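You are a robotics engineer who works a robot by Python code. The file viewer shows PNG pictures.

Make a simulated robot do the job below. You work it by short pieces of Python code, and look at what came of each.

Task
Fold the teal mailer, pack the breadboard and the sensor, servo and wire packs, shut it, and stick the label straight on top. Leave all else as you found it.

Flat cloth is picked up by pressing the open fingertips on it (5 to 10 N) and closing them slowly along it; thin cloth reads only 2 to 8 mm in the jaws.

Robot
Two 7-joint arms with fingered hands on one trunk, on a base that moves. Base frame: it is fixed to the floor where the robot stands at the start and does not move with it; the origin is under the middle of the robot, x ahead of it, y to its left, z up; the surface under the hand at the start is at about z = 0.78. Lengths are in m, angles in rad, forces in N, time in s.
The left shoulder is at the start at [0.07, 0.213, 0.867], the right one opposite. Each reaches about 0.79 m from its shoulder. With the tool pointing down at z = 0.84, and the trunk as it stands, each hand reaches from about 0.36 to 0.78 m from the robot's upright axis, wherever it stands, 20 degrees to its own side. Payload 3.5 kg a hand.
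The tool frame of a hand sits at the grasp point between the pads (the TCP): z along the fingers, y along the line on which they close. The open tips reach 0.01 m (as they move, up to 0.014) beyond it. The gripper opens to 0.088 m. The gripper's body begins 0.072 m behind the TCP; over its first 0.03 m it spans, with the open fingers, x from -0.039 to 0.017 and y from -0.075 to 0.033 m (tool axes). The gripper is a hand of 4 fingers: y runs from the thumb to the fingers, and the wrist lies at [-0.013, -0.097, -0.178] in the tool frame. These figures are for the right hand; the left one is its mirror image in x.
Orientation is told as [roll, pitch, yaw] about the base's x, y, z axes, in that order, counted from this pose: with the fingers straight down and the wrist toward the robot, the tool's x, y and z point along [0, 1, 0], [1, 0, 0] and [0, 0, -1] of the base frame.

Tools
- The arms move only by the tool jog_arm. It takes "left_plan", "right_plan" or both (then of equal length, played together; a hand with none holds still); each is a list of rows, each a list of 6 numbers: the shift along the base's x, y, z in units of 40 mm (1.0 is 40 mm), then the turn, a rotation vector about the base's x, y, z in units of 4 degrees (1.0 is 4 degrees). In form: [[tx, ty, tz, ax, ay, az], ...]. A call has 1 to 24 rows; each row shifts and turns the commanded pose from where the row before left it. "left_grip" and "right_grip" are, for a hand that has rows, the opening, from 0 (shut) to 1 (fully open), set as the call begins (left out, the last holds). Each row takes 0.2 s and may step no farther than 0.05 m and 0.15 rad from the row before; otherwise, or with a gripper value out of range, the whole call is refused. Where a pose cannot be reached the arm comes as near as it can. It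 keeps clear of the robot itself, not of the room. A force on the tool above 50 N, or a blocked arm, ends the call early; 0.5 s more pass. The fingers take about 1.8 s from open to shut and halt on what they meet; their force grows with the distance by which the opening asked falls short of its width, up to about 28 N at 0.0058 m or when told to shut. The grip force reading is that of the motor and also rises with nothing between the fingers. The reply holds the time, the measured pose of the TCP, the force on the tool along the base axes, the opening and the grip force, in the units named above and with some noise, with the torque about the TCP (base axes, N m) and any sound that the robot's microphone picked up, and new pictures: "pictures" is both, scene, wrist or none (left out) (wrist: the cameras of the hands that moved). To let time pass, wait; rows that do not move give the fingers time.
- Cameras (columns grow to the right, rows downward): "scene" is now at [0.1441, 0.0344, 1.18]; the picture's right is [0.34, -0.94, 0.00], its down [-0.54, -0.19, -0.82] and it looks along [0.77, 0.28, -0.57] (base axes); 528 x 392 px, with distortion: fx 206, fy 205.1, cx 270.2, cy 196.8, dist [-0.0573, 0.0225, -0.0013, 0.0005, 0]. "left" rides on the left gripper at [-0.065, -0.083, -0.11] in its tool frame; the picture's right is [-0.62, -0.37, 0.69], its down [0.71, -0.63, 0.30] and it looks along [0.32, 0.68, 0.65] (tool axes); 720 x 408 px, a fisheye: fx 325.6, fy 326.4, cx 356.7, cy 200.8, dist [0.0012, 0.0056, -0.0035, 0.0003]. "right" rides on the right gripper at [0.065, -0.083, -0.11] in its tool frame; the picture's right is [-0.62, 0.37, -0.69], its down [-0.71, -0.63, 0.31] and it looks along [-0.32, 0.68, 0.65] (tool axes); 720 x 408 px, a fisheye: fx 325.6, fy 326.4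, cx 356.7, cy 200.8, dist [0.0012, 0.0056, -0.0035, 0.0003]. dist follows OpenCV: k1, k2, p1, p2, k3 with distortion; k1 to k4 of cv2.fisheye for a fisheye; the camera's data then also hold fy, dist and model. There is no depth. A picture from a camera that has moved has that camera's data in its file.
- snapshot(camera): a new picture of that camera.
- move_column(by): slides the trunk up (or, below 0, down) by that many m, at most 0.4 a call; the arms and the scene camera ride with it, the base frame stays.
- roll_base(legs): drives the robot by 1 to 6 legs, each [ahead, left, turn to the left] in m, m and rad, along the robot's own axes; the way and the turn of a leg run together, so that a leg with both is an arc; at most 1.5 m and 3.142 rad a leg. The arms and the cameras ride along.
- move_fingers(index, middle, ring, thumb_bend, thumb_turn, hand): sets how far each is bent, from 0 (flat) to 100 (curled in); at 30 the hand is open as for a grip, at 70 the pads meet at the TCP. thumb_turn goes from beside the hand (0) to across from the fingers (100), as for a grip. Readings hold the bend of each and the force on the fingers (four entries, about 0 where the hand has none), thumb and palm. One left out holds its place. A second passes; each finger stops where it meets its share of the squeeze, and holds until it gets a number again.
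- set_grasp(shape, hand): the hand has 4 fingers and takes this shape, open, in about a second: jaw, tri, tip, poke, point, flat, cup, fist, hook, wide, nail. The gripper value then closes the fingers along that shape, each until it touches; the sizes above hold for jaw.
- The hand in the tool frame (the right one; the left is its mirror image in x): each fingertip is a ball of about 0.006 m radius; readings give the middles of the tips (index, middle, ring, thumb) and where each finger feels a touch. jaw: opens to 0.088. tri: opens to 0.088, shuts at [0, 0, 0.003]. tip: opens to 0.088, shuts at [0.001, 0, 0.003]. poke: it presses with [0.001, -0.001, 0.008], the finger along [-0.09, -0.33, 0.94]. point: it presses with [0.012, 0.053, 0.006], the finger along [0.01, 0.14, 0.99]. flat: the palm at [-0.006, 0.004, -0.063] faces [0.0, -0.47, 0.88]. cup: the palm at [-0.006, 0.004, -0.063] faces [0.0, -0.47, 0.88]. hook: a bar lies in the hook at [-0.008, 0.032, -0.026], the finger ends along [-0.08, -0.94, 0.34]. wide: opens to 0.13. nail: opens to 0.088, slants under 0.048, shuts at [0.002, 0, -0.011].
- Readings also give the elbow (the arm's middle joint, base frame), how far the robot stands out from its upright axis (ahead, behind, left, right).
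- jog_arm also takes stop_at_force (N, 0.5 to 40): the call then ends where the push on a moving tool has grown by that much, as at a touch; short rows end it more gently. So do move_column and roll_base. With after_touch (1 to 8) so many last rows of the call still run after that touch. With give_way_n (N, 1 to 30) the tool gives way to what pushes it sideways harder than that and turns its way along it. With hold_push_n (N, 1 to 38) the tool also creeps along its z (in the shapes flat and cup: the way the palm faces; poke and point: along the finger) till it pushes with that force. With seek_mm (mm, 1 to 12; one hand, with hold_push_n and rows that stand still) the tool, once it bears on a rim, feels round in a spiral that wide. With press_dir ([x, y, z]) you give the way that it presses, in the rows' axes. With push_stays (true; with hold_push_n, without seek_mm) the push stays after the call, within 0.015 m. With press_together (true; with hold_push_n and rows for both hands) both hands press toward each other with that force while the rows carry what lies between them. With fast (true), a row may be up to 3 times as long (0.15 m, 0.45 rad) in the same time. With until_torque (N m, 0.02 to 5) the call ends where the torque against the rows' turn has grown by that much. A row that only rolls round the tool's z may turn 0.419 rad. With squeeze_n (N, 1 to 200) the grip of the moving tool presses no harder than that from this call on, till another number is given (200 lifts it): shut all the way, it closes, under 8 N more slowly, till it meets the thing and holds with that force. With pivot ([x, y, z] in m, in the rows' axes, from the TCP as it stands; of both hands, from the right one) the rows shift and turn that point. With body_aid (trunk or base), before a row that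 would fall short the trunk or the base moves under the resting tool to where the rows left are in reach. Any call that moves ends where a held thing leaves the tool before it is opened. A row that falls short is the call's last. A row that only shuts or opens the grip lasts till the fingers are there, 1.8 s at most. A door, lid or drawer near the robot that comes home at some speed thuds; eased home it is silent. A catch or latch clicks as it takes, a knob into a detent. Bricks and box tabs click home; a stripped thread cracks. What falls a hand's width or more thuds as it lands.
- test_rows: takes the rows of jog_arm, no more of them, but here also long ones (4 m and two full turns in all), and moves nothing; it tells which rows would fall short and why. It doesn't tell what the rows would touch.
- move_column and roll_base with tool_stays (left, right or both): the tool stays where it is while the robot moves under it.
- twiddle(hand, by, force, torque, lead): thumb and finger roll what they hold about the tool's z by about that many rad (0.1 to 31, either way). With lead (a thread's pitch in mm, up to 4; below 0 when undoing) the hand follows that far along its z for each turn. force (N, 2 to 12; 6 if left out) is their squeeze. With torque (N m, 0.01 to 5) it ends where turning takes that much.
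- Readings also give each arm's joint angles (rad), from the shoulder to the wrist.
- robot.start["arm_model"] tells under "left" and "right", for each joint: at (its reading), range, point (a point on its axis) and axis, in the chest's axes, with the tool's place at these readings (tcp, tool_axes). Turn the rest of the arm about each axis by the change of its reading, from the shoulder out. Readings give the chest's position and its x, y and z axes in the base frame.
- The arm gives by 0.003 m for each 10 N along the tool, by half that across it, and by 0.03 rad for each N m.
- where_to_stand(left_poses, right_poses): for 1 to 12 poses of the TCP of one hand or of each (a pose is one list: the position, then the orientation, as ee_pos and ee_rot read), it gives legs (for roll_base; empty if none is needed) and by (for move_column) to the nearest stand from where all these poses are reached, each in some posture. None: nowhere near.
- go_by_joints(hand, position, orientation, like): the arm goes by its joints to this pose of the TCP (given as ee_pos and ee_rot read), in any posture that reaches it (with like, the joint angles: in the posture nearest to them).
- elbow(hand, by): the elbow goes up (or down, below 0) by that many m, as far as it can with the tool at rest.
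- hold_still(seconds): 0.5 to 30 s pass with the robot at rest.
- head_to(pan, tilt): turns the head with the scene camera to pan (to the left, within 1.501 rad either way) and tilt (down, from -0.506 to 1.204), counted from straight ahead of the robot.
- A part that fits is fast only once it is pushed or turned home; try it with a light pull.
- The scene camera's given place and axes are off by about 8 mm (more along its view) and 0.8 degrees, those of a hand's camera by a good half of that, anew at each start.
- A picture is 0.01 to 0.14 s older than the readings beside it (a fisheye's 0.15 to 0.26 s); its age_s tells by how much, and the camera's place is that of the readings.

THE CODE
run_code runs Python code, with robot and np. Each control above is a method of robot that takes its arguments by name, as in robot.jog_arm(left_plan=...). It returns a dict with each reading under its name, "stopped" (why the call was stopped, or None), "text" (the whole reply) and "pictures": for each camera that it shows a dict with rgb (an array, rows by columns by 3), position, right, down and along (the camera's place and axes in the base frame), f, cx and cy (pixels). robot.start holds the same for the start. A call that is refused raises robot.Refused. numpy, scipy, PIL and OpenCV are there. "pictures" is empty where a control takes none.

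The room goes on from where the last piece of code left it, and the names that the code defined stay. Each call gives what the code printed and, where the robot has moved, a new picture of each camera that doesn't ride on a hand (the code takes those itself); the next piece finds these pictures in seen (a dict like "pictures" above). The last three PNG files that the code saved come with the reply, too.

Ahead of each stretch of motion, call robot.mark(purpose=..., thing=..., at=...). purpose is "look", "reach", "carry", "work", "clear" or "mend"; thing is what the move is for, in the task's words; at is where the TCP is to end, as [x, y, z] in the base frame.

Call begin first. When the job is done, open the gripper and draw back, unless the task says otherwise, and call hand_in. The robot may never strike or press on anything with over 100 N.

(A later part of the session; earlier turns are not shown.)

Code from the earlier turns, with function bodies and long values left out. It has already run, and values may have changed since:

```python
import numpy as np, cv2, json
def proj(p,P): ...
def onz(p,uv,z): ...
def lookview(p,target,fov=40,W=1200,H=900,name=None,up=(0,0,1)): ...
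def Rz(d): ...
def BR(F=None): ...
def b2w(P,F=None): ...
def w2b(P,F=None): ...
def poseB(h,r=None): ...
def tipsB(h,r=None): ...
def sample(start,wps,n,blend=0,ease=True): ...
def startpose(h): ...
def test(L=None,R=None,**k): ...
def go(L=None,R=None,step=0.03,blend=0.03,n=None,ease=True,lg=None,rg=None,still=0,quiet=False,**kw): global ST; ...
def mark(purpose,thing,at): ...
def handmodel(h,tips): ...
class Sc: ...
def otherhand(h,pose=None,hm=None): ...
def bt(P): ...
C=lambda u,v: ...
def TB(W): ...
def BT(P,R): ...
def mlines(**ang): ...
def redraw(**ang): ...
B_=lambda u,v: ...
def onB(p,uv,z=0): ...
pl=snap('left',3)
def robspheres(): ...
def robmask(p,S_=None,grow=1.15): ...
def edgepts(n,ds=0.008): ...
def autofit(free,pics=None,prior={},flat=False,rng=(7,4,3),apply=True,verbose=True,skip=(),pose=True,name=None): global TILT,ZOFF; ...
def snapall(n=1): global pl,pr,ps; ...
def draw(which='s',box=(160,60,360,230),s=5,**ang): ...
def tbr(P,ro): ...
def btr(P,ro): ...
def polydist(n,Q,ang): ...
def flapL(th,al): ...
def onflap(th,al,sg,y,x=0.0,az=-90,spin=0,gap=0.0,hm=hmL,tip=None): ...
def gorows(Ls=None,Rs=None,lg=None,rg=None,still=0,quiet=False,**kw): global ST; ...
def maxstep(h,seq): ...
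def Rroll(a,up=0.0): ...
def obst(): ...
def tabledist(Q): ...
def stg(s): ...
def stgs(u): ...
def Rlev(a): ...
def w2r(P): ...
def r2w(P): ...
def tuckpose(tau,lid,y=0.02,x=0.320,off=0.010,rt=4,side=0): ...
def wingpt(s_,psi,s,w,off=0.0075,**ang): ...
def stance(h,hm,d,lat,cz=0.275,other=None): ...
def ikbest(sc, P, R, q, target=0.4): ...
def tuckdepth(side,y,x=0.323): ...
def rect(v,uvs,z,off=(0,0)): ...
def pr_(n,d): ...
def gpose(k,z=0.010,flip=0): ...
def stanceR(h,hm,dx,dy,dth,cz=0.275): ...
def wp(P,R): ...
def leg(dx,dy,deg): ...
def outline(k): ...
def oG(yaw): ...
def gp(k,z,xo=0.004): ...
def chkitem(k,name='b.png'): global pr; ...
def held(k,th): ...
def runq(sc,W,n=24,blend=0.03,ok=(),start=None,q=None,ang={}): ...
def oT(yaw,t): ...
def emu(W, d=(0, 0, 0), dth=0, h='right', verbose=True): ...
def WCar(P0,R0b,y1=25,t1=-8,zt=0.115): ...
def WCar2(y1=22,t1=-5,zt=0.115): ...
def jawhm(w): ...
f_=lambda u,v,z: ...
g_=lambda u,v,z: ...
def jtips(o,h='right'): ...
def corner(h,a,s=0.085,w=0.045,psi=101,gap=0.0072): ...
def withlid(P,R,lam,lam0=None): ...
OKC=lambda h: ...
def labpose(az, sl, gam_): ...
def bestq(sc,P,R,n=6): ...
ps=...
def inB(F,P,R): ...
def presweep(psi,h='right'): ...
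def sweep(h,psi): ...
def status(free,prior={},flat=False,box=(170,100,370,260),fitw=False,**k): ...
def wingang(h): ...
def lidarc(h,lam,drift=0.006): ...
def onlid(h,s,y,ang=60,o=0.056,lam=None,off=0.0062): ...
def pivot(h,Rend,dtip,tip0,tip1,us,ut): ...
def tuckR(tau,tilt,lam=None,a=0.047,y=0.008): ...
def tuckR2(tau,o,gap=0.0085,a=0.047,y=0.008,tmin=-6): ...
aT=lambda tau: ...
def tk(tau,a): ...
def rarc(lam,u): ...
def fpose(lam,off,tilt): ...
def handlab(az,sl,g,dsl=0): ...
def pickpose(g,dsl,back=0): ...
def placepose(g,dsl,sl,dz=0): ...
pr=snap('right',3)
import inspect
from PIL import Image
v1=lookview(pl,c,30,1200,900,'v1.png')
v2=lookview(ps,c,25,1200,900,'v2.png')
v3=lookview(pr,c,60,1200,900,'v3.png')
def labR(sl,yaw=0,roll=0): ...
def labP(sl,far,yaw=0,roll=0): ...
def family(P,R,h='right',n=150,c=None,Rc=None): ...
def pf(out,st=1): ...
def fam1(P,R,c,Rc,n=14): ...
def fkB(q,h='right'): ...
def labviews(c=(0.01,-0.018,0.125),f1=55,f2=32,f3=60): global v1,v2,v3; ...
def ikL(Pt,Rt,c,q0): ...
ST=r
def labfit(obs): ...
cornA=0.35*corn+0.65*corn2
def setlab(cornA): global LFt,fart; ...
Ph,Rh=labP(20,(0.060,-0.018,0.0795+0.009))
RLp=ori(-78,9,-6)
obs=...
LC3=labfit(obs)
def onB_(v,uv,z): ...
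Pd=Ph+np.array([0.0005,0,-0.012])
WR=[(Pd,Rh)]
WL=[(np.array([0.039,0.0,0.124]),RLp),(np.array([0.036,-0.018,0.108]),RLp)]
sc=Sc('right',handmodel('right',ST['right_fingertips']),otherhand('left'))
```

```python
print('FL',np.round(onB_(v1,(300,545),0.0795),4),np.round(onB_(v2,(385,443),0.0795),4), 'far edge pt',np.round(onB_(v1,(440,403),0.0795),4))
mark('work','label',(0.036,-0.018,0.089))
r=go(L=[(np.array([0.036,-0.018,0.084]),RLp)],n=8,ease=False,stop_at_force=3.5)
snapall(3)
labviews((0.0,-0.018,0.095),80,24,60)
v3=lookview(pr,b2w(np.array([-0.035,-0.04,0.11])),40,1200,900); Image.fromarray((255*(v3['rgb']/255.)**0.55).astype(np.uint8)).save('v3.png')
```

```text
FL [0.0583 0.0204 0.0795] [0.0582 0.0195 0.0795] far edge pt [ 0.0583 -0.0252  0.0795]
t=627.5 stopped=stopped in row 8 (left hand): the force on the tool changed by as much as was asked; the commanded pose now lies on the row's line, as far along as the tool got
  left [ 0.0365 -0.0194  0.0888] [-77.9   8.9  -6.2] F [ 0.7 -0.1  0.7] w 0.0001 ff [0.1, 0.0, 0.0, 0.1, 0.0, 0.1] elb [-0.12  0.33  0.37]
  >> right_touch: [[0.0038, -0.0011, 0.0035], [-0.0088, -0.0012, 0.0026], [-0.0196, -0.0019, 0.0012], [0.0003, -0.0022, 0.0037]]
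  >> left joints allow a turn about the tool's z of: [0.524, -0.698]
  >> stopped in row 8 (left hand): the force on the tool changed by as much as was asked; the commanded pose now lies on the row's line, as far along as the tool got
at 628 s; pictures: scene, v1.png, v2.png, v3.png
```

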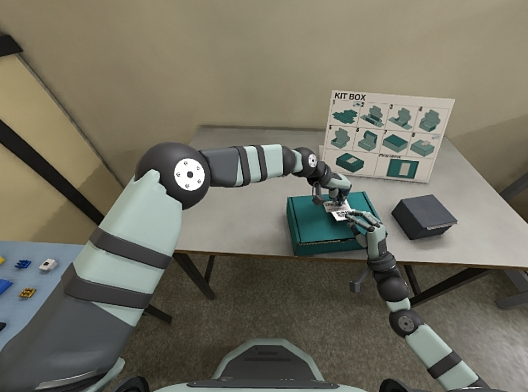

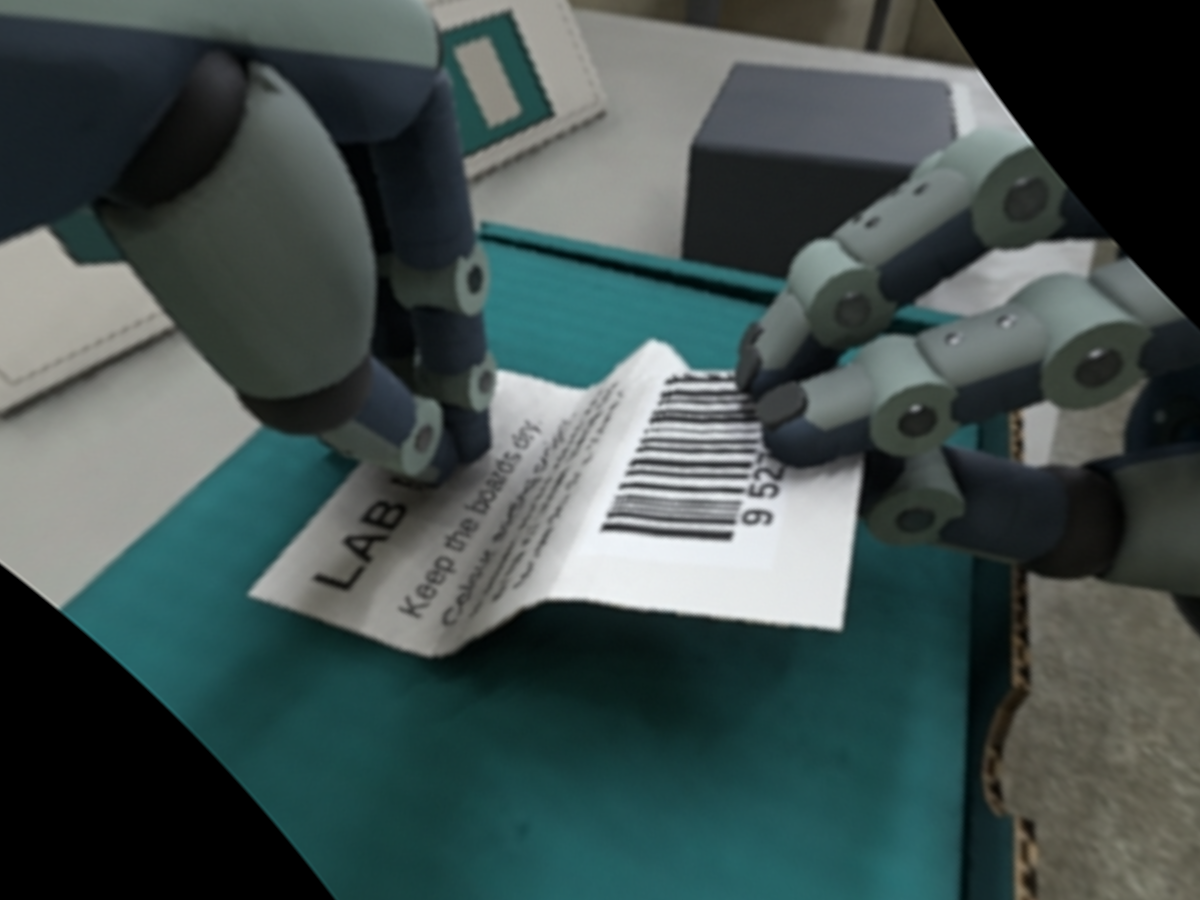

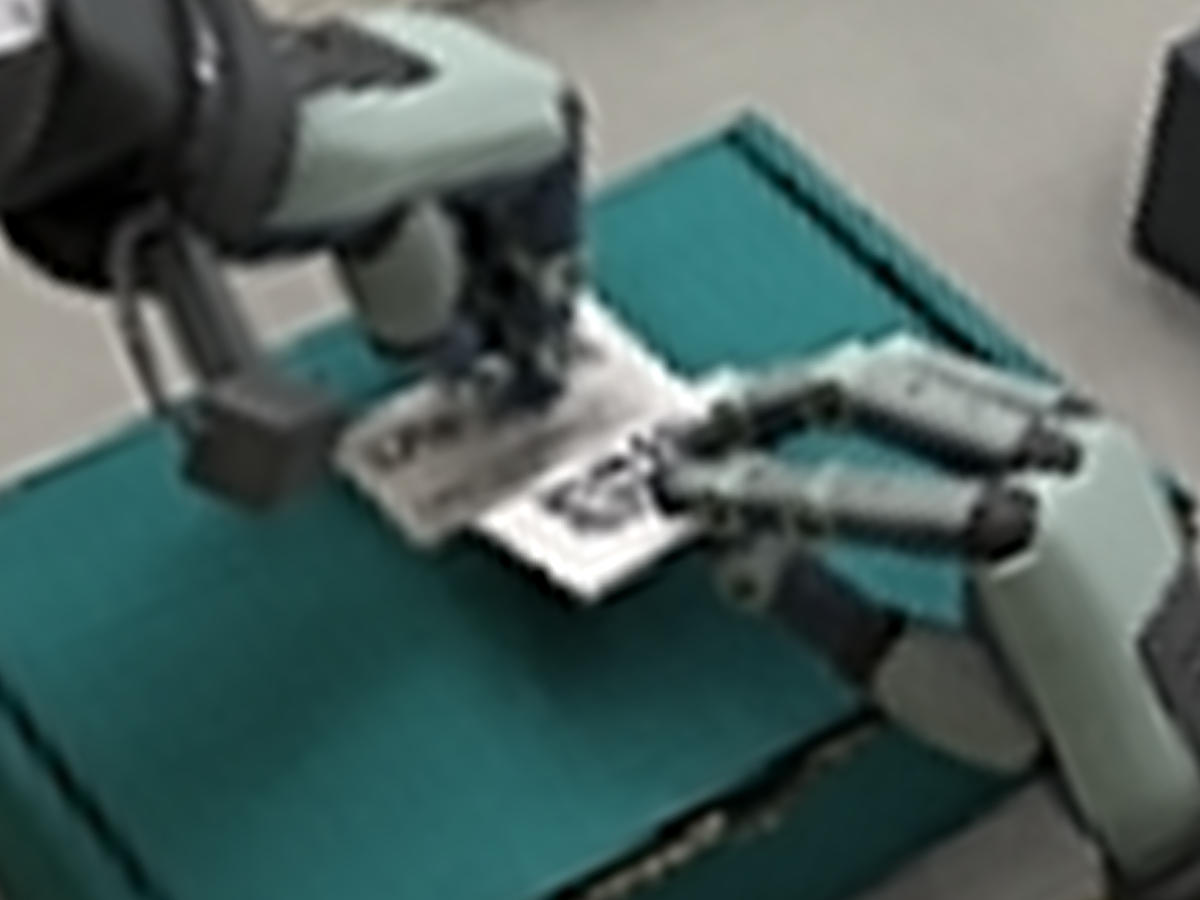

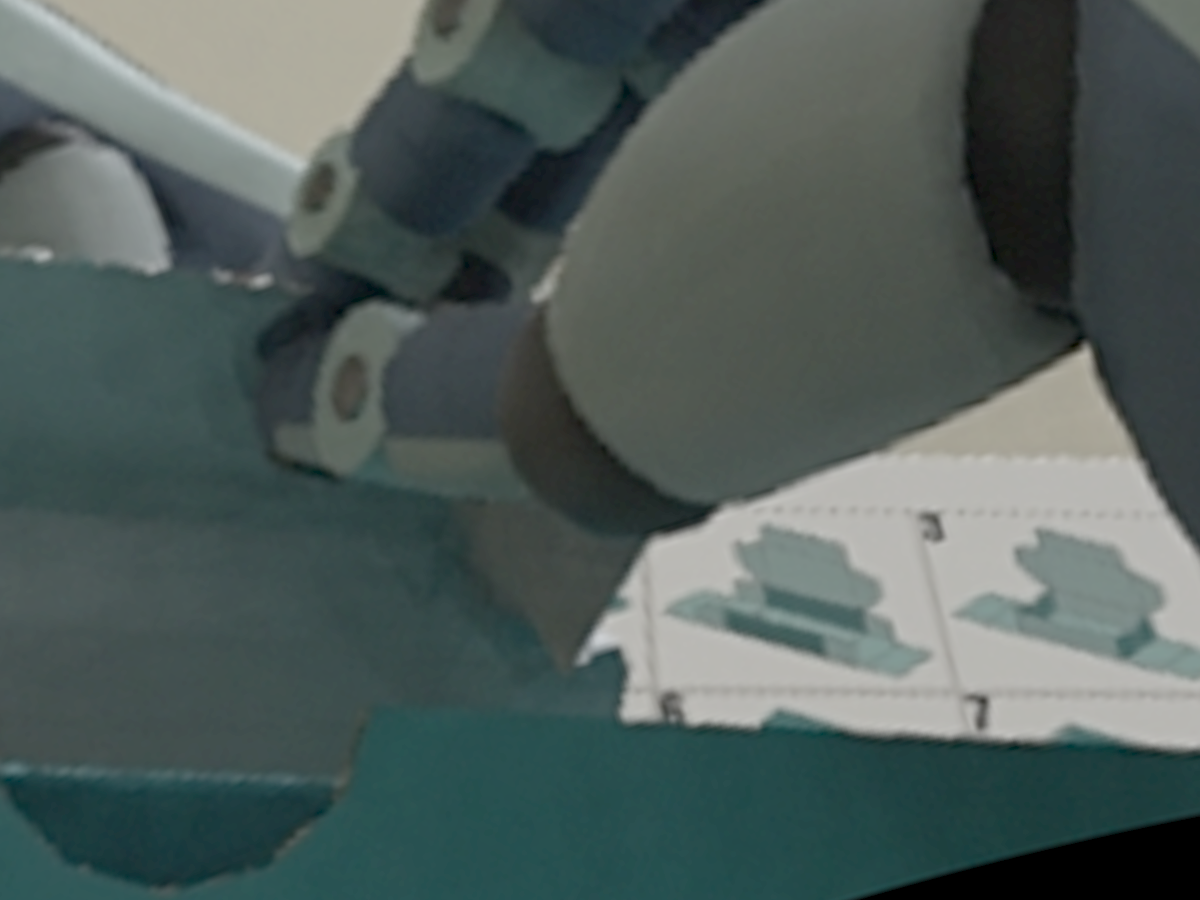

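```python
for nm,uvs,z in [('left edge',[(248,595),(420,654)],0.0795),('far edge',[(248,595),(360,465)],0.0795),('right edge',[(497,370),(580,390)],0.0795),('back',[(62,607),(262,428),(482,226)],0.079),('lidfront',[(961,897),(968,600),(976,430)],0.074),('right lid edge',[(482,237),(770,303)],0.078)]:
    Q=np.array([onB_(v1,u,z) for u in uvs]); d=Q[-1]-Q[0]
    print(nm,np.round(Q[:,:2],4).tolist(),np.degrees(np.arctan2(d[1],d[0])).round(1))
print(np.round(tipsB('left'),4))
# withdrawal of the right hand
pR,RR_=startpose('right'); print(pR, np.round(RR_,2))
hmRo=handmodel('right',jtips(0.016,'right'))
WR=[(pR+[-0.022,-0.004,0.003],RR_),(pR+[-0.07,-0.03,0.02],RR_),(pR+[-0.11,-0.10,0.05],RR_)]
sc=Sc('right',hmRo,otherhand('left')); runq(sc,WR,10); test(R=WR,n=10)
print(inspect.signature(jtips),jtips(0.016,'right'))
```

```text
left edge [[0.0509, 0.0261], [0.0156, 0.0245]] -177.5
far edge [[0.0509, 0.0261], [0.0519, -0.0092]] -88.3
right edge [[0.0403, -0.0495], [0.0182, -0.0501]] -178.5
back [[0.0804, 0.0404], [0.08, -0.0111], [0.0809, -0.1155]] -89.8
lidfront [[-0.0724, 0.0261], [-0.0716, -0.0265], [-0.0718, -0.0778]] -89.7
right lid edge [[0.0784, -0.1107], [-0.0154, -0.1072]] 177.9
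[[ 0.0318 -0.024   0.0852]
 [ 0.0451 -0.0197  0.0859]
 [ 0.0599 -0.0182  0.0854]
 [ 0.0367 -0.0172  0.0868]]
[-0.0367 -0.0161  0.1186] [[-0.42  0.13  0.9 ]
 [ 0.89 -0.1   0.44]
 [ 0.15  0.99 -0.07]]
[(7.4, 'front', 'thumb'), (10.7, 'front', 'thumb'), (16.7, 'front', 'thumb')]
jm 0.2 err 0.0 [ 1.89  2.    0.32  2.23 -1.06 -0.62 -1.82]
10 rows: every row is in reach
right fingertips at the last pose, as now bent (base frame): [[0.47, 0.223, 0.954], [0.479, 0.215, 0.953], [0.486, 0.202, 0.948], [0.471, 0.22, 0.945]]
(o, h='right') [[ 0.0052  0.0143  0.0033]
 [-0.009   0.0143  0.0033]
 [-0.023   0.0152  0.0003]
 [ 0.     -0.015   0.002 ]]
at 628 s; pictures: scene
```

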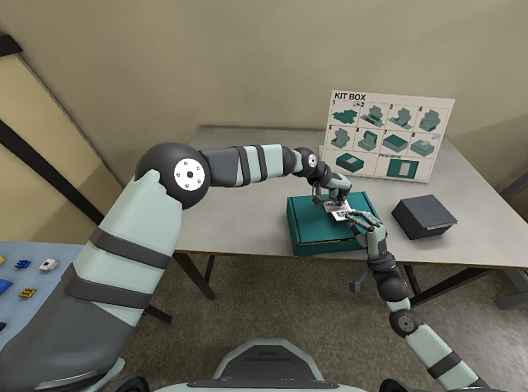

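```python
def lidZ(X): return 0.0785-(0.08-X)*0.028
def toplid(p,name,X=(-0.1,0.1),Y=(-0.135,0.135),res=0.0002,zf=None,grid=True,g=1.0):
    zf=zf or lidZ
    xs=np.arange(X[1],X[0],-res); ys=np.arange(Y[1],Y[0],-res)
    XX,YY=np.meshgrid(xs,ys,indexing='ij')
    Pb=np.stack([XX,YY,zf(XX)],-1).reshape(-1,3)
    o=b2w(np.zeros(3)); W=o+Pb@BR().T
    uv=proj(p,W).reshape(*XX.shape,2).astype(np.float32)
    im=cv2.remap(p['rgb'],uv[...,0],uv[...,1],cv2.INTER_CUBIC)
    raw=im.copy()
    im=(255*(im/255.)**g).astype(np.uint8)
    if grid:
        for x in np.arange(-0.1,0.101,0.02):
            i=int(round((X[1]-x)/res))
            if 0<=i<im.shape[0]: im[i,::6]=(255,0,0)
        for y in np.arange(-0.14,0.141,0.02):
            j=int(round((Y[1]-y)/res))
            if 0<=j<im.shape[1]: im[::6,j]=(255,0,0)
    Image.fromarray(im).save(name); return raw
_=toplid(pl,'t1.png',X=(-0.1,0.1),Y=(-0.13,0.07),res=0.00018)
_=toplid(ps,'t2.png')
```

```text
at 628 s; pictures: t1.png, t2.png
```

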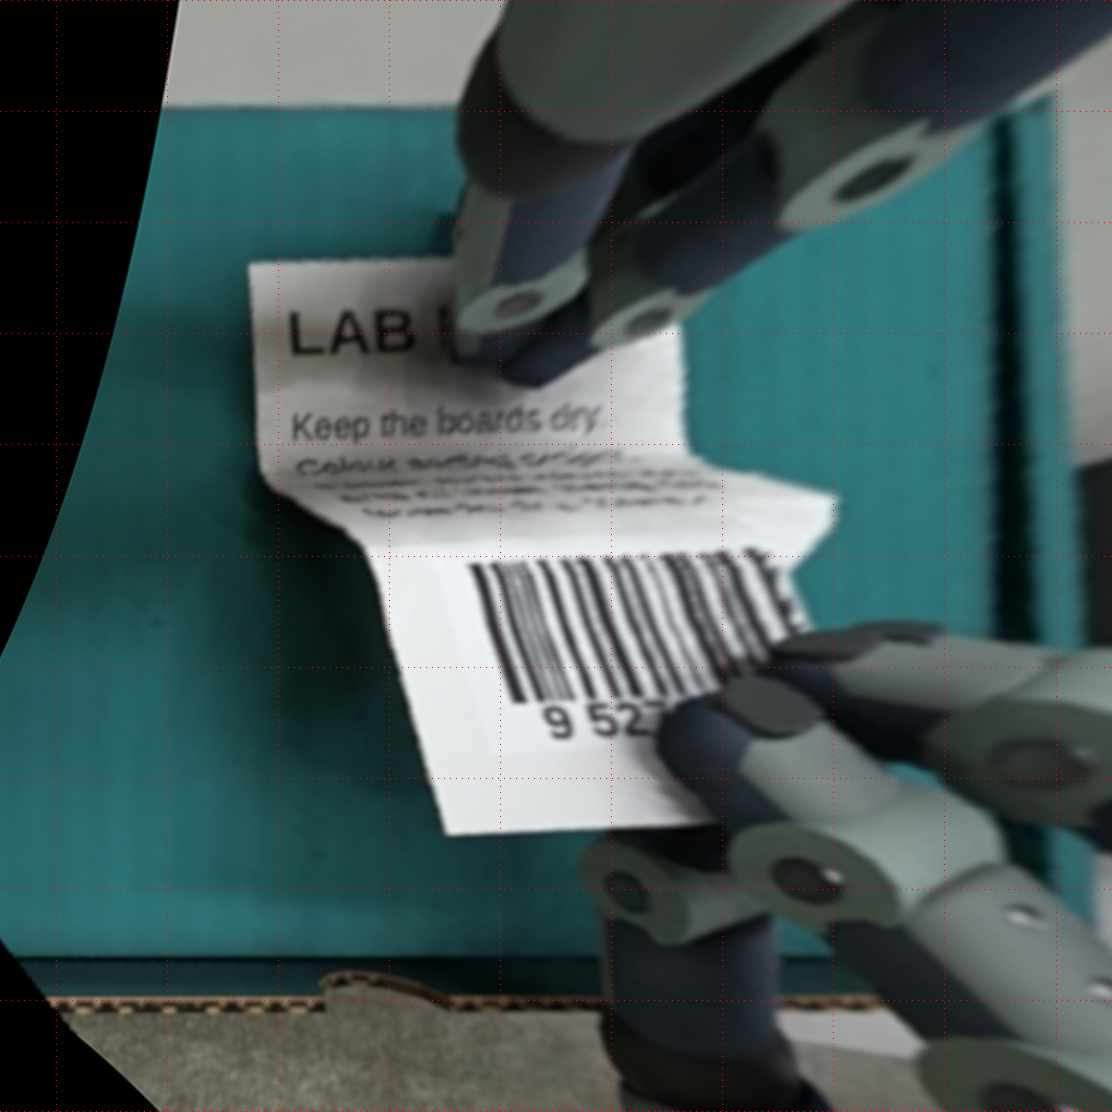

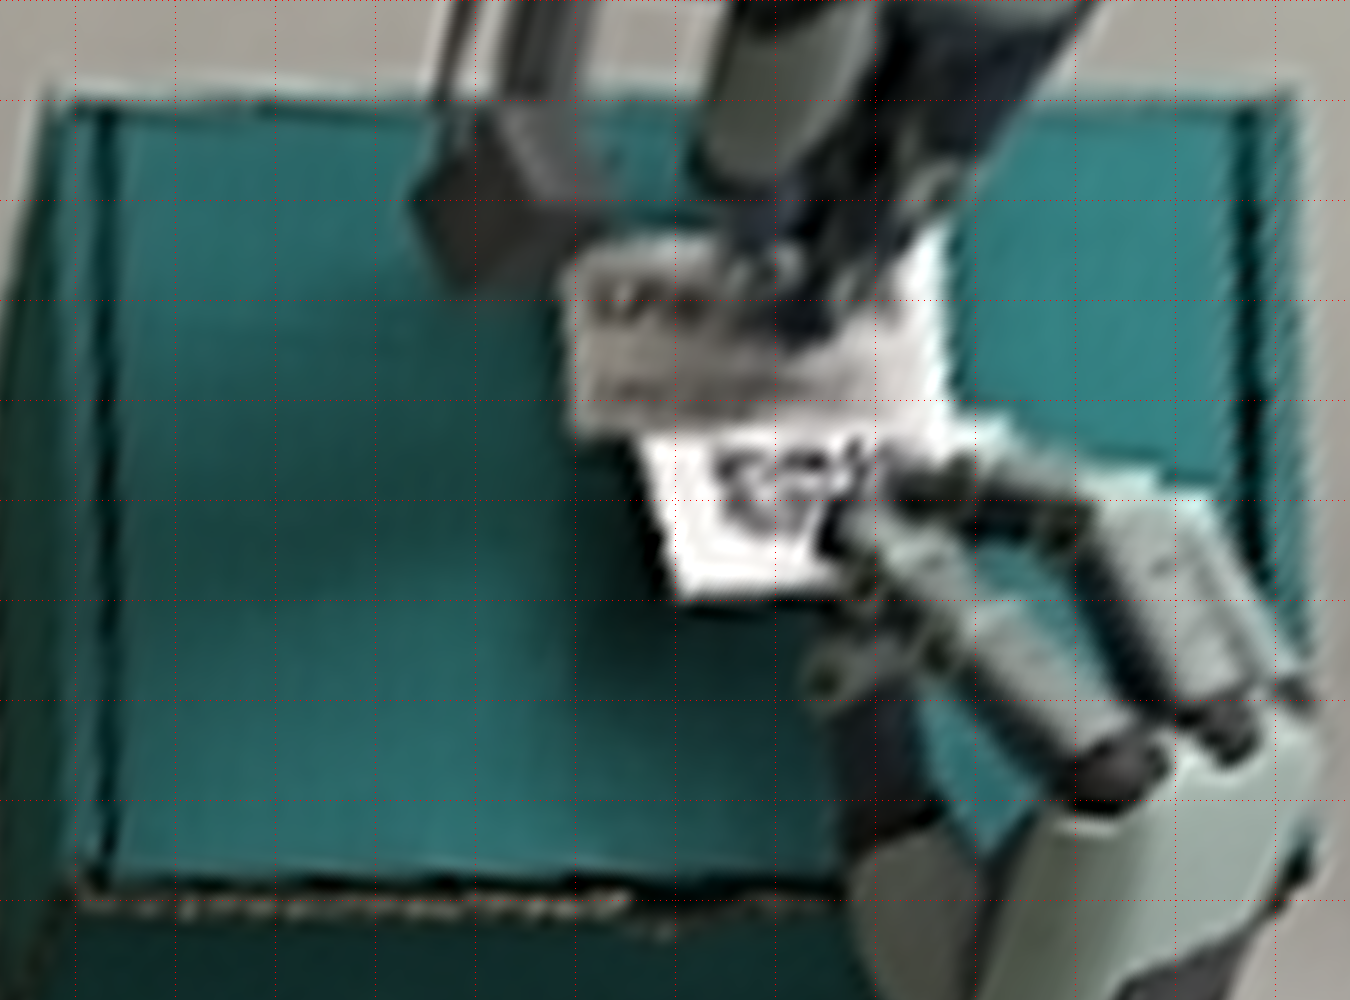

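```python
pin=np.array([0.035,-0.02,pR[2]])
Rc_=Rz(-2.3); Pn=pin+Rc_@(pR-pin); print(Pn-pR)
mark('work','label',Pn)
r=go(R=[(Pn,Rc_@RR_)],n=3,still=1)
snapall(3)
_=toplid(pl,'t1.png',X=(-0.1,0.1),Y=(-0.13,0.07),res=0.00018)
print(r['left_contact_force'],r['left_finger forces'])
```

```text
[0.0002 0.0029 0.    ]
t=628.5 stopped=None
  right [-0.0358 -0.0129  0.1205] [-40.8  80.4  64.3] F [ 0.3 -1.  -0.1] w 0.0 ff [7.6, 2.8, 1.8, 0.0, 11.3, 0.0] elb [-0.48 -0.17  0.05]
  >> right_touch: [[0.004, -0.0013, 0.0025], [-0.0087, -0.001, 0.0018], [-0.019, -0.001, 0.0032], [0.0008, -0.0013, 0.0034]]
  >> right joints allow a turn about the tool's z of: [1.396, -1.047]
[-0.6, -0.7, 1.4] [0.1, 0.0, 0.0, 0.0, 0.0, 0.1]
at 629 s; pictures: scene, t1.png
```

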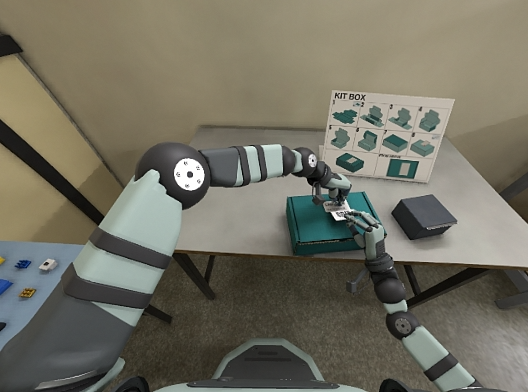

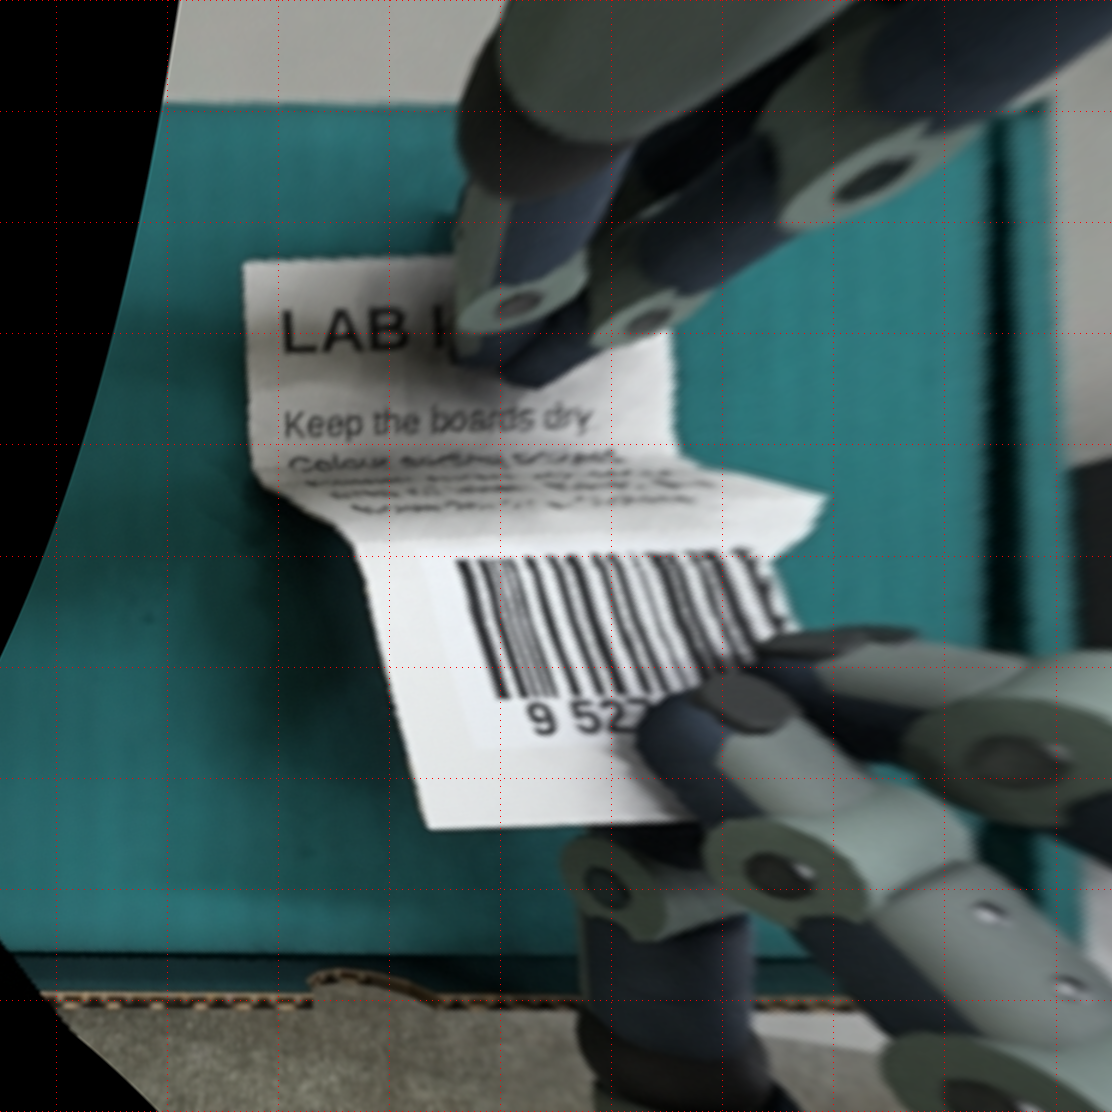

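```python
pl0,Rl0=startpose('left')
mark('work','label',pl0)
r=gorows(Ls=[(pl0,Rl0)]*4,hold_push_n=4,press_dir=[0,0,-1],push_stays=True)
pR,RR_=startpose('right')
WR=[(pR+[-0.022,-0.004,0.005],RR_),(pR+[-0.07,-0.03,0.02],RR_),(pR+[-0.10,-0.10,0.05],RR_)]
mark('clear','label',WR[-1][0])
st=(pR+[0,0,0.003],RR_)
Rs=[(pR+[0,0,0.0015],RR_),st,st]+sample(st,WR,10,0.03,True)
r=gorows(Rs=Rs,rg=0.16)
snapall(3)
labviews((0.0,-0.018,0.085),80,24,60)
_=toplid(pl,'v3.png',X=(-0.1,0.1),Y=(-0.13,0.07),res=0.0002)
```

```text
t=629.8 stopped=None
  left [ 0.0363 -0.0191  0.0872] [-78.    9.2  -6.1] F [-0.6 -0.3  4.7] w 0.0001 ff [0.1, 6.6, 0.0, 0.0, 0.1, 0.0] elb [-0.12  0.33  0.37]
  >> left_touch: [-, [0.0099, -0.0007, 0.0054], -, -]
  >> right_touch: [[0.0041, -0.0006, 0.0017], [-0.0084, -0.0012, 0.0024], [-0.0178, -0.0019, 0.0027], [0.0006, -0.0023, 0.0028]]
  >> left joints allow a turn about the tool's z of: [0.524, -0.698]
t=632.9 stopped=None
  right [-0.1367 -0.1147  0.1696] [-40.6  80.4  64.2] F [0.4 0.4 0.2] w 0.0147 ff [0.0, 0.0, 0.0, 0.1, 0.5, 0.0] elb [-0.58 -0.2   0.17]
  >> left_touch: [-, [0.0107, -0.0015, 0.0058], -, -]
  >> right_touch: [-, -, -, [-0.0011, -0.01, 0.0051]]
  >> right joints allow a turn about the tool's z of: [0.698, -1.396]
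at 633 s; pictures: scene, v1.png, v2.png, v3.png
```

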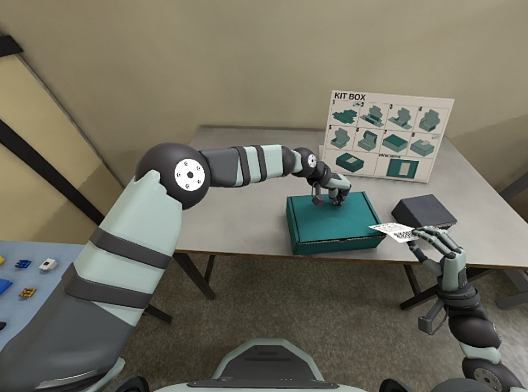

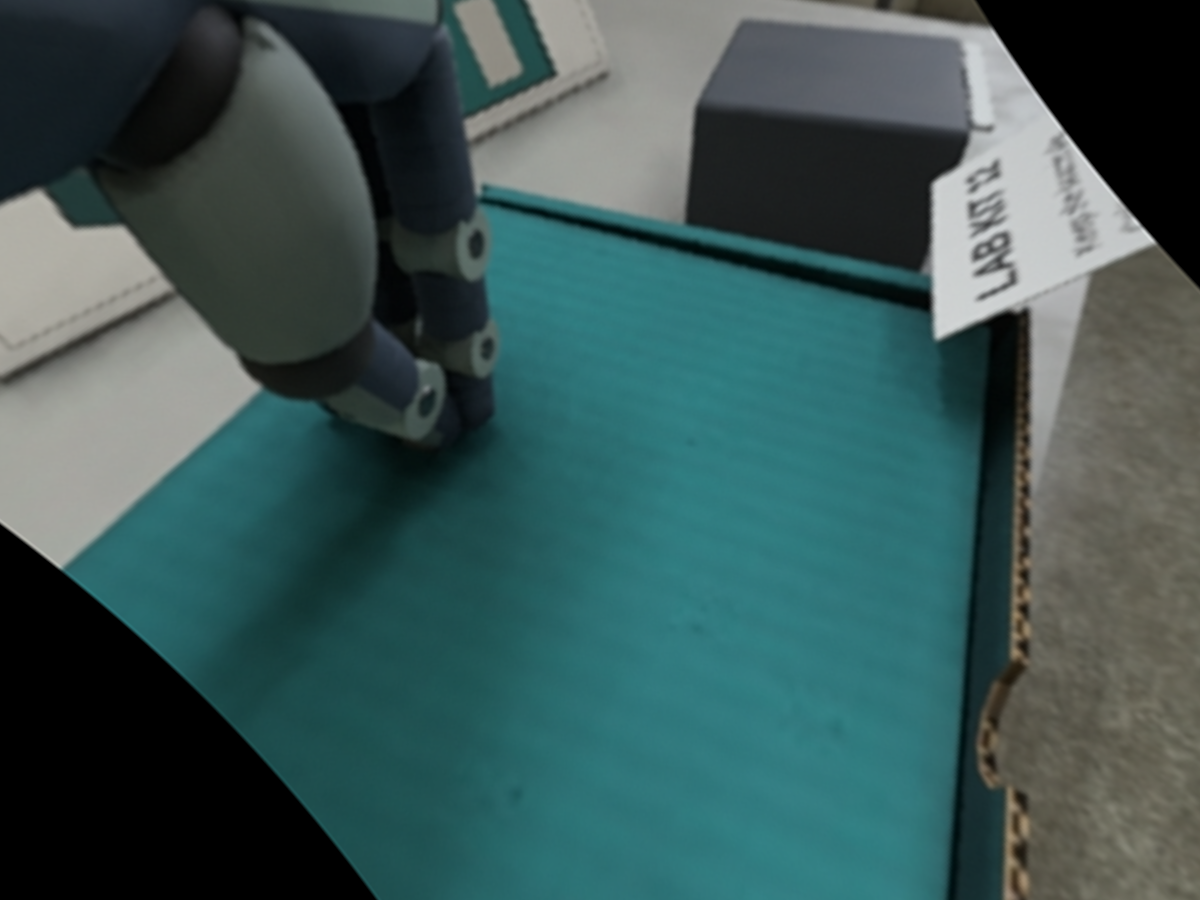

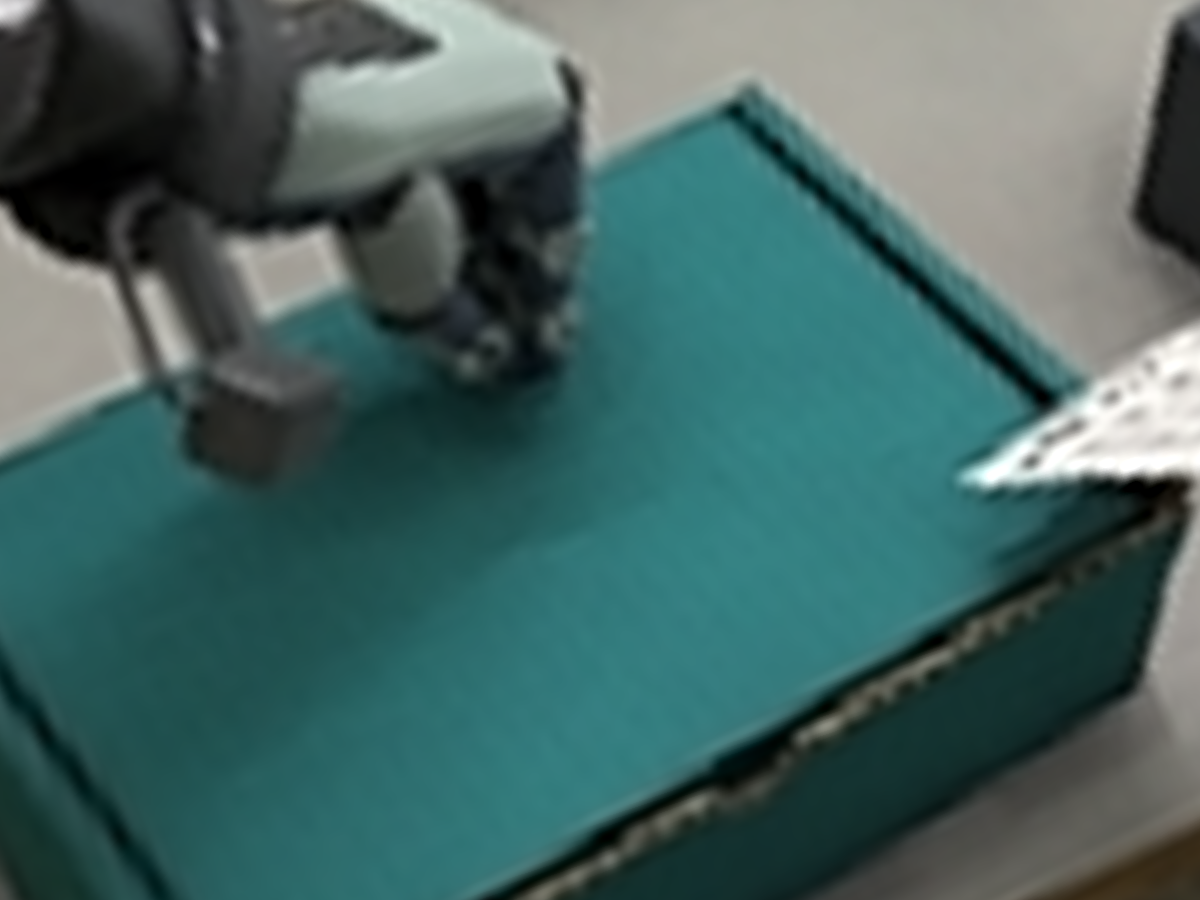

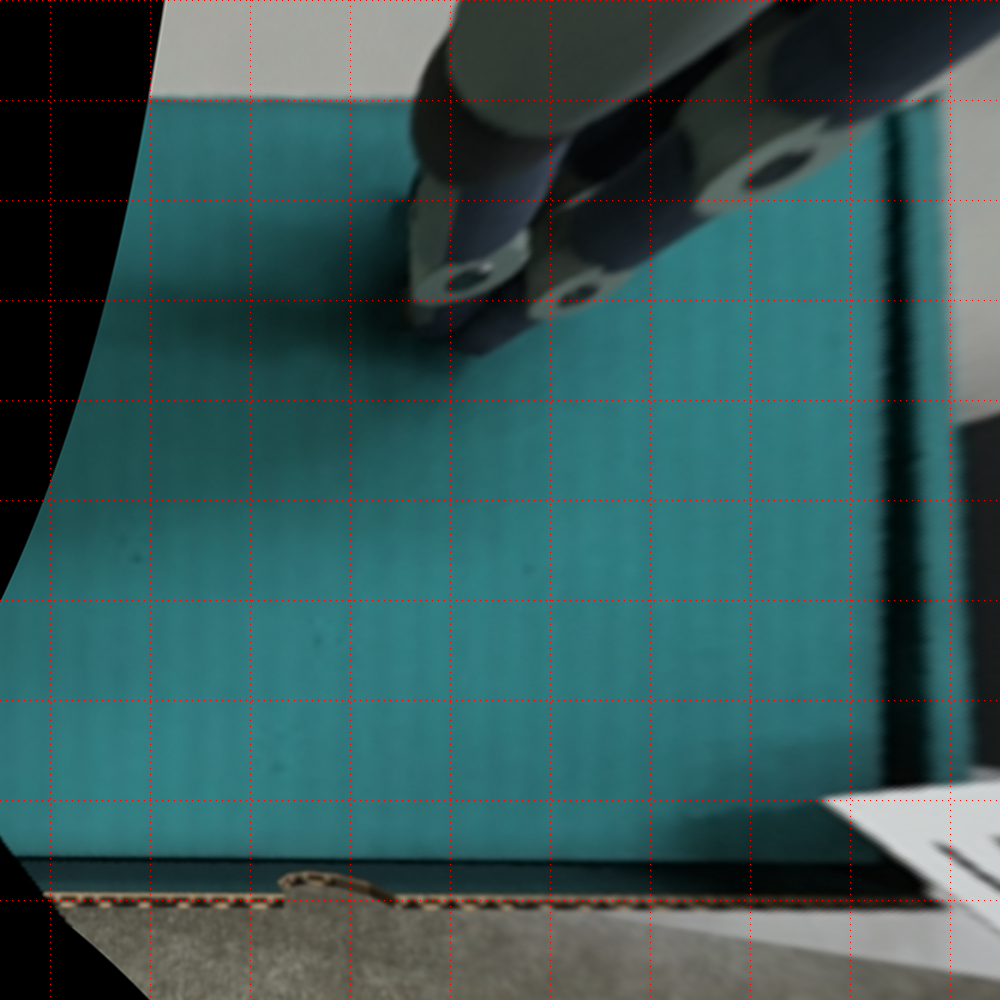

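```python
print(r['text'])
c=b2w(np.array([-0.10,-0.11,0.14]))
v2=lookview(ps,c,32,1200,900,'v2.png'); v3=lookview(pr,c,75,1200,900); Image.fromarray((255*(v3['rgb']/255.)**0.6).astype(np.uint8)).save('v3.png')
Image.fromarray(pl['rgb']).resize((1440,816),Image.LANCZOS).save('l.png')
```

```text
time_s: 632.9
left_ee_pos: [0.6042, 0.3767, 0.8693]
left_ee_rot: [-0.107, -0.159, -0.981]
left_contact_force: [-0.2, -0.5, 3.9]
left_still pressing with: 4
left_moment: [0.02, -0.07, -0.04]
left_width: 0.0001
left_finger_force: 9.2
left_shape: jaw
left_bend: [70.0, 72.0, 71.0, 70.0, 100.0]
left_finger forces: [0.0, 5.9, 0.1, 0.0, 0.0, 0.0]
left_fingertips: [[-0.0051, 0.0029, 0.0047], [0.0092, 0.0016, 0.0028], [0.0234, 0.0032, 0.0014], [0.0008, -0.0024, 0.0016]]
left_touch: [-, [0.0107, -0.0015, 0.0058], -, -]
left_joint angles: [1.993, -0.251, 0.686, 1.089, -0.143, -0.447, -0.749]
left_elbow: [0.3311, 0.6413, 1.15]
right_ee_pos: [0.4791, 0.2238, 0.9522]
right_ee_rot: [1.121, -1.403, -0.328]
right_contact_force: [0.2, 0.5, 0.2]
right_moment: [0.03, -0.02, -0.04]
right_width: 0.0147
right_finger_force: 0.0
right_shape: jaw
right_bend: [63.0, 64.0, 64.0, 63.0, 100.0]
right_finger forces: [0.0, 0.0, 0.0, 0.1, 0.5, 0.0]
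right_fingertips: [[0.0049, 0.0135, 0.0045], [-0.008, 0.0126, 0.0037], [-0.0229, 0.0133, -0.0002], [-0.0011, -0.0157, 0.003]]
right_touch: [-, -, -, [-0.0011, -0.01, 0.0051]]
right_joint angles: [2.093, 2.231, 0.363, 2.258, -0.7, -0.62, -1.93]
right_elbow: [0.0985, -0.0214, 0.9485]
right joints allow a turn about the tool's z of: [0.698, -1.396]
trunk travel left (down, up): [-0.619, 0.221]
robot x, y, heading: [0.0372, 0.4297, 0.272]
stands out: [0.576, 0.265, 0.275, 0.529]
chest position: [0.0443, 0.4309, 1.0558]
chest axes: [[0.9621, 0.2727, -0.0016], [-0.2727, 0.9621, 0.002], [0.0021, -0.0015, 1.0]]
head pan, tilt: [-0.002, 0.848]
at 633 s; pictures: v2.png, v3.png, l.png
```

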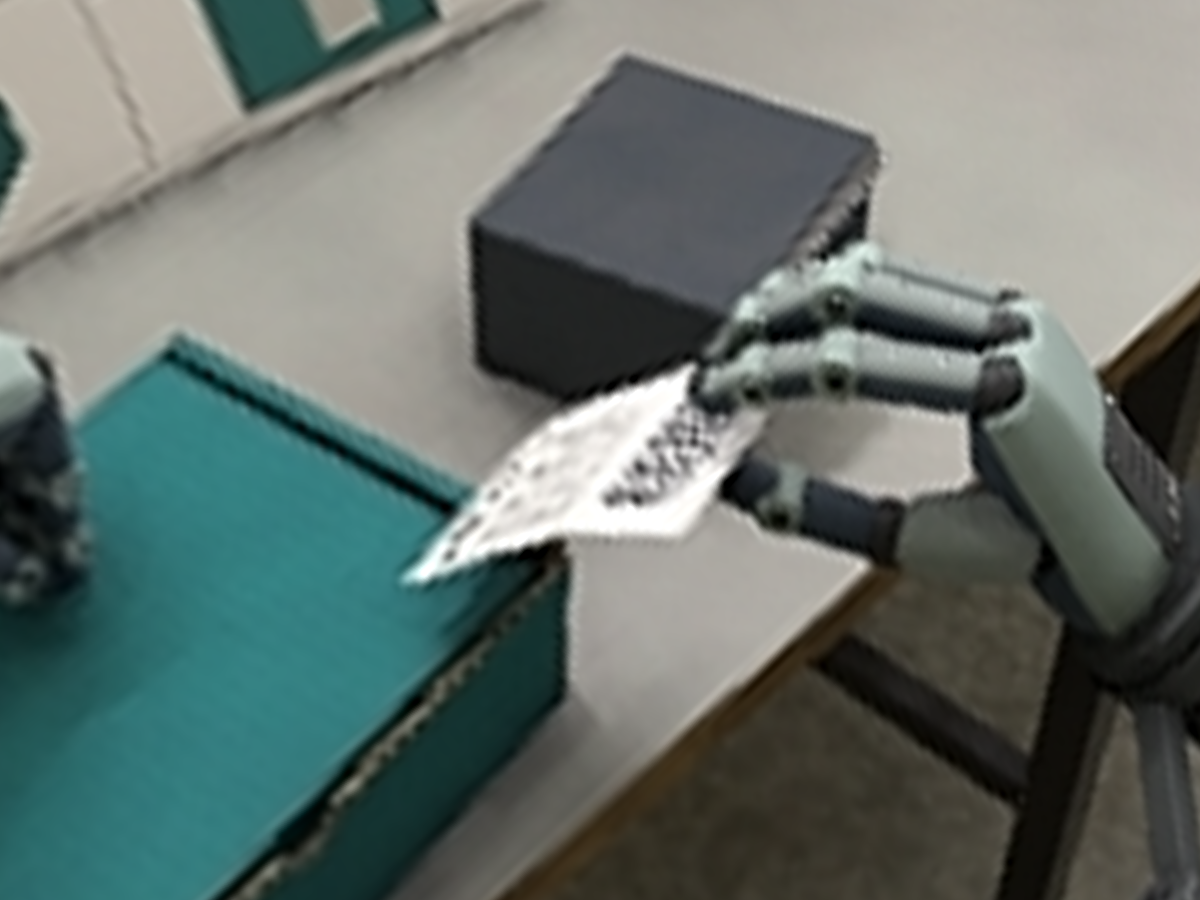

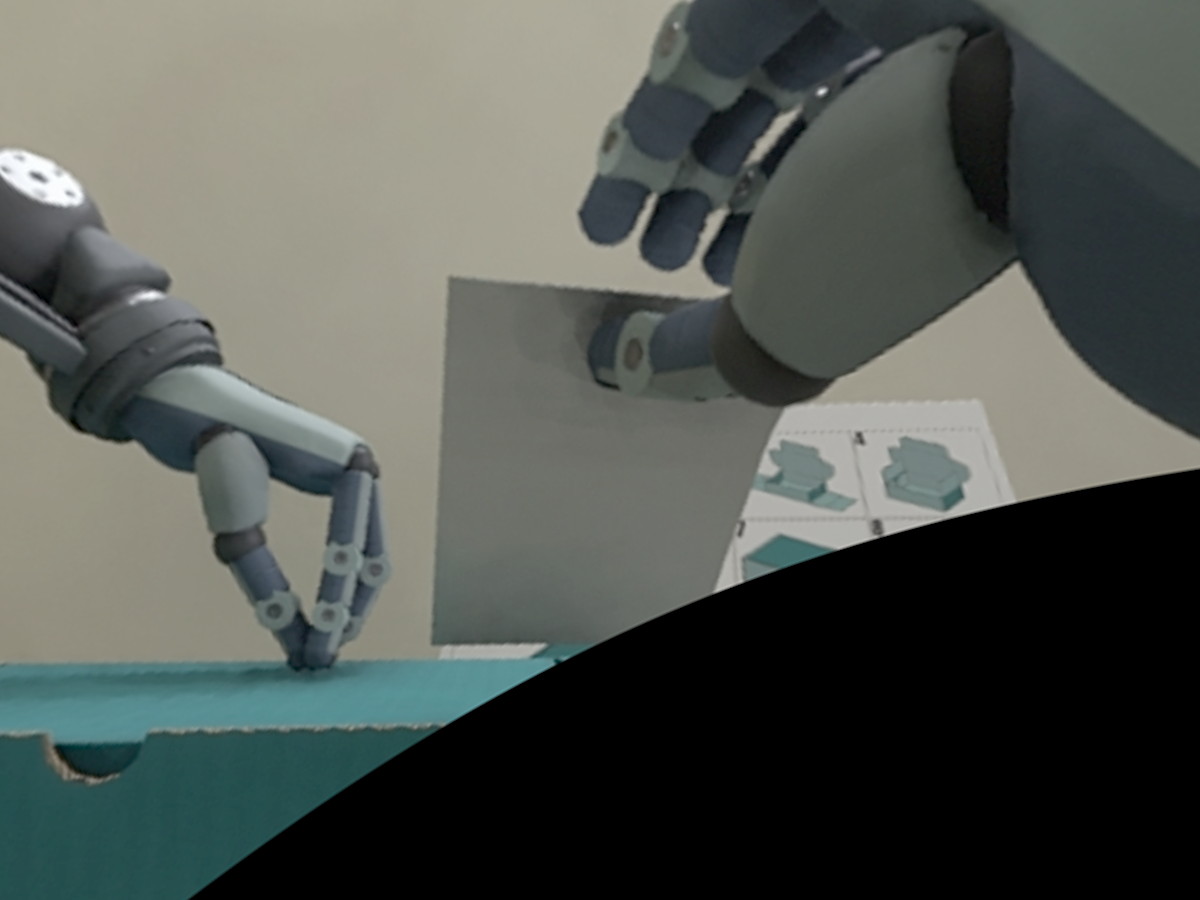

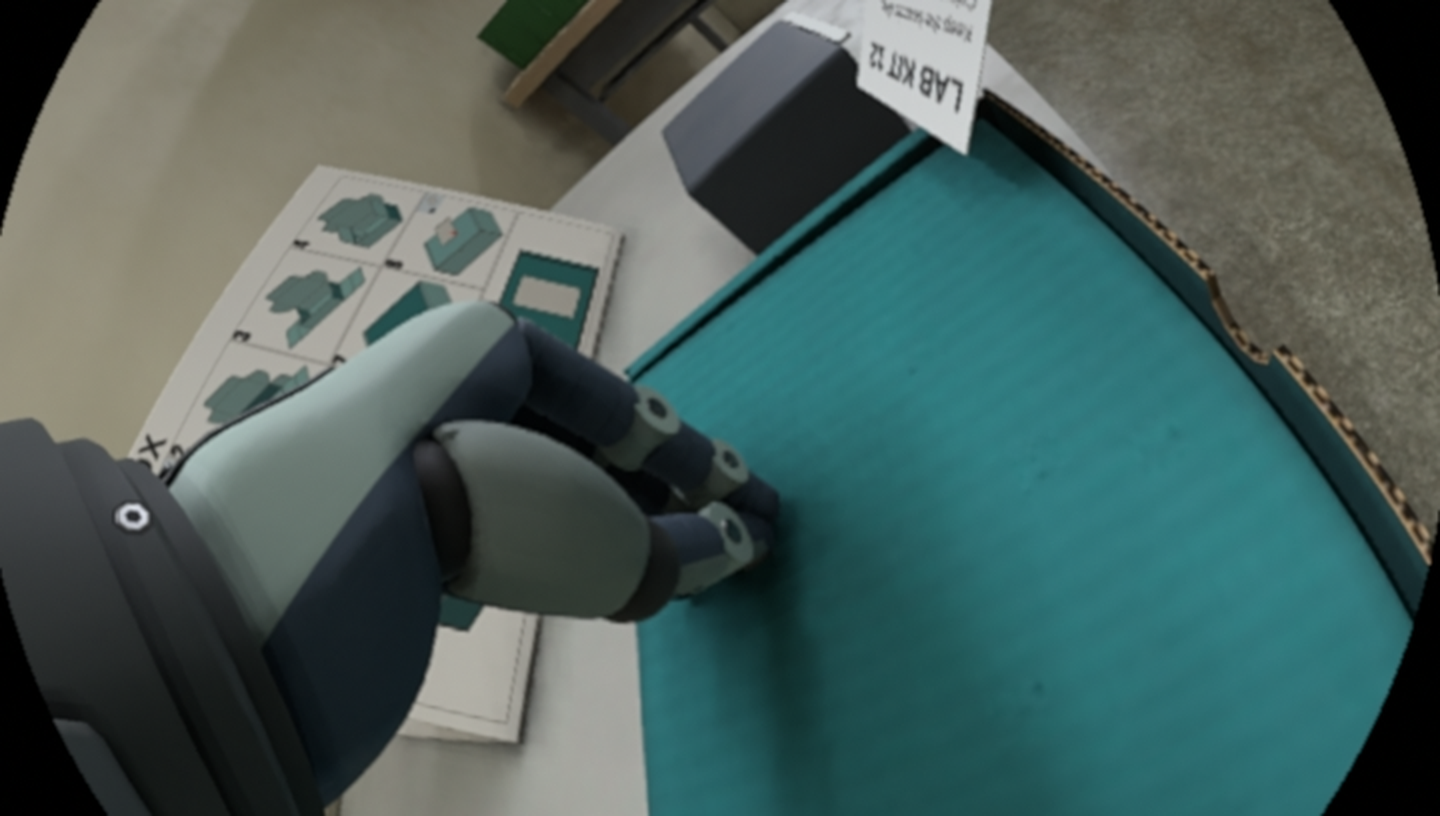

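```python
plx=pl
obs={'FL':[(pl,(967/2-0.25,153/2-0.25)),(v2,(400,581)),(v3,(431,645))],
'FR':[(pl,(858/2-0.25,85/2-0.25)),(v2,(548,420))],
'NL':[(v2,(685,540)),(v3,(449,276))]}
LC4=labfit(obs)
p2,R2n=poseB('right'); print(p2, np.round(tipsB('right'),4))
corn4=np.array([R2n.T@(LC4[k]-p2) for k in ['FL','FR','NL']]); print(np.round(corn4,4)); print(np.round(cornA,4))
v3=lookview(pr,b2w(np.array([-0.10,-0.11,0.135])),70,1200,900,up=tuple(BR()@np.array([0,0.5,1.]))); 
Image.fromarray((255*(pr['rgb']/255.)**0.6).astype(np.uint8)).resize((1440,816),Image.LANCZOS).save('r.png')
```

```text
FL [-0.0568 -0.0698  0.0924] [array([-1. , -1.3]), array([-2.4,  4.6]), array([ 3. , -0.5])]
FR [-0.0504 -0.1529  0.0875] [array([-0.3, -0. ]), array([0.3, 0.7])]
NL [-0.1479 -0.0773  0.1628] [array([-2. ,  2.7]), array([ 4. , -2.6])]
far edge [-0.0064  0.0831  0.0048] 0.0835 yaw 4.4 roll 3.3
left edge [ 0.0911  0.0075 -0.0704] 0.1153 yaw 4.7 slope -37.6
[-0.1367 -0.1147  0.1696] [[-0.1328 -0.1099  0.1833]
 [-0.1286 -0.1218  0.1806]
 [-0.1262 -0.137   0.1793]
 [-0.1355 -0.1127  0.1537]]
[[-0.0022 -0.0709  0.0966]
 [-0.0808 -0.0658  0.0692]
 [ 0.0372 -0.0122  0.0054]]
[[-0.0149 -0.0328  0.1061]
 [-0.0836 -0.0247  0.0723]
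 [ 0.0366 -0.0082  0.0071]]
at 633 s; pictures: r.png
```

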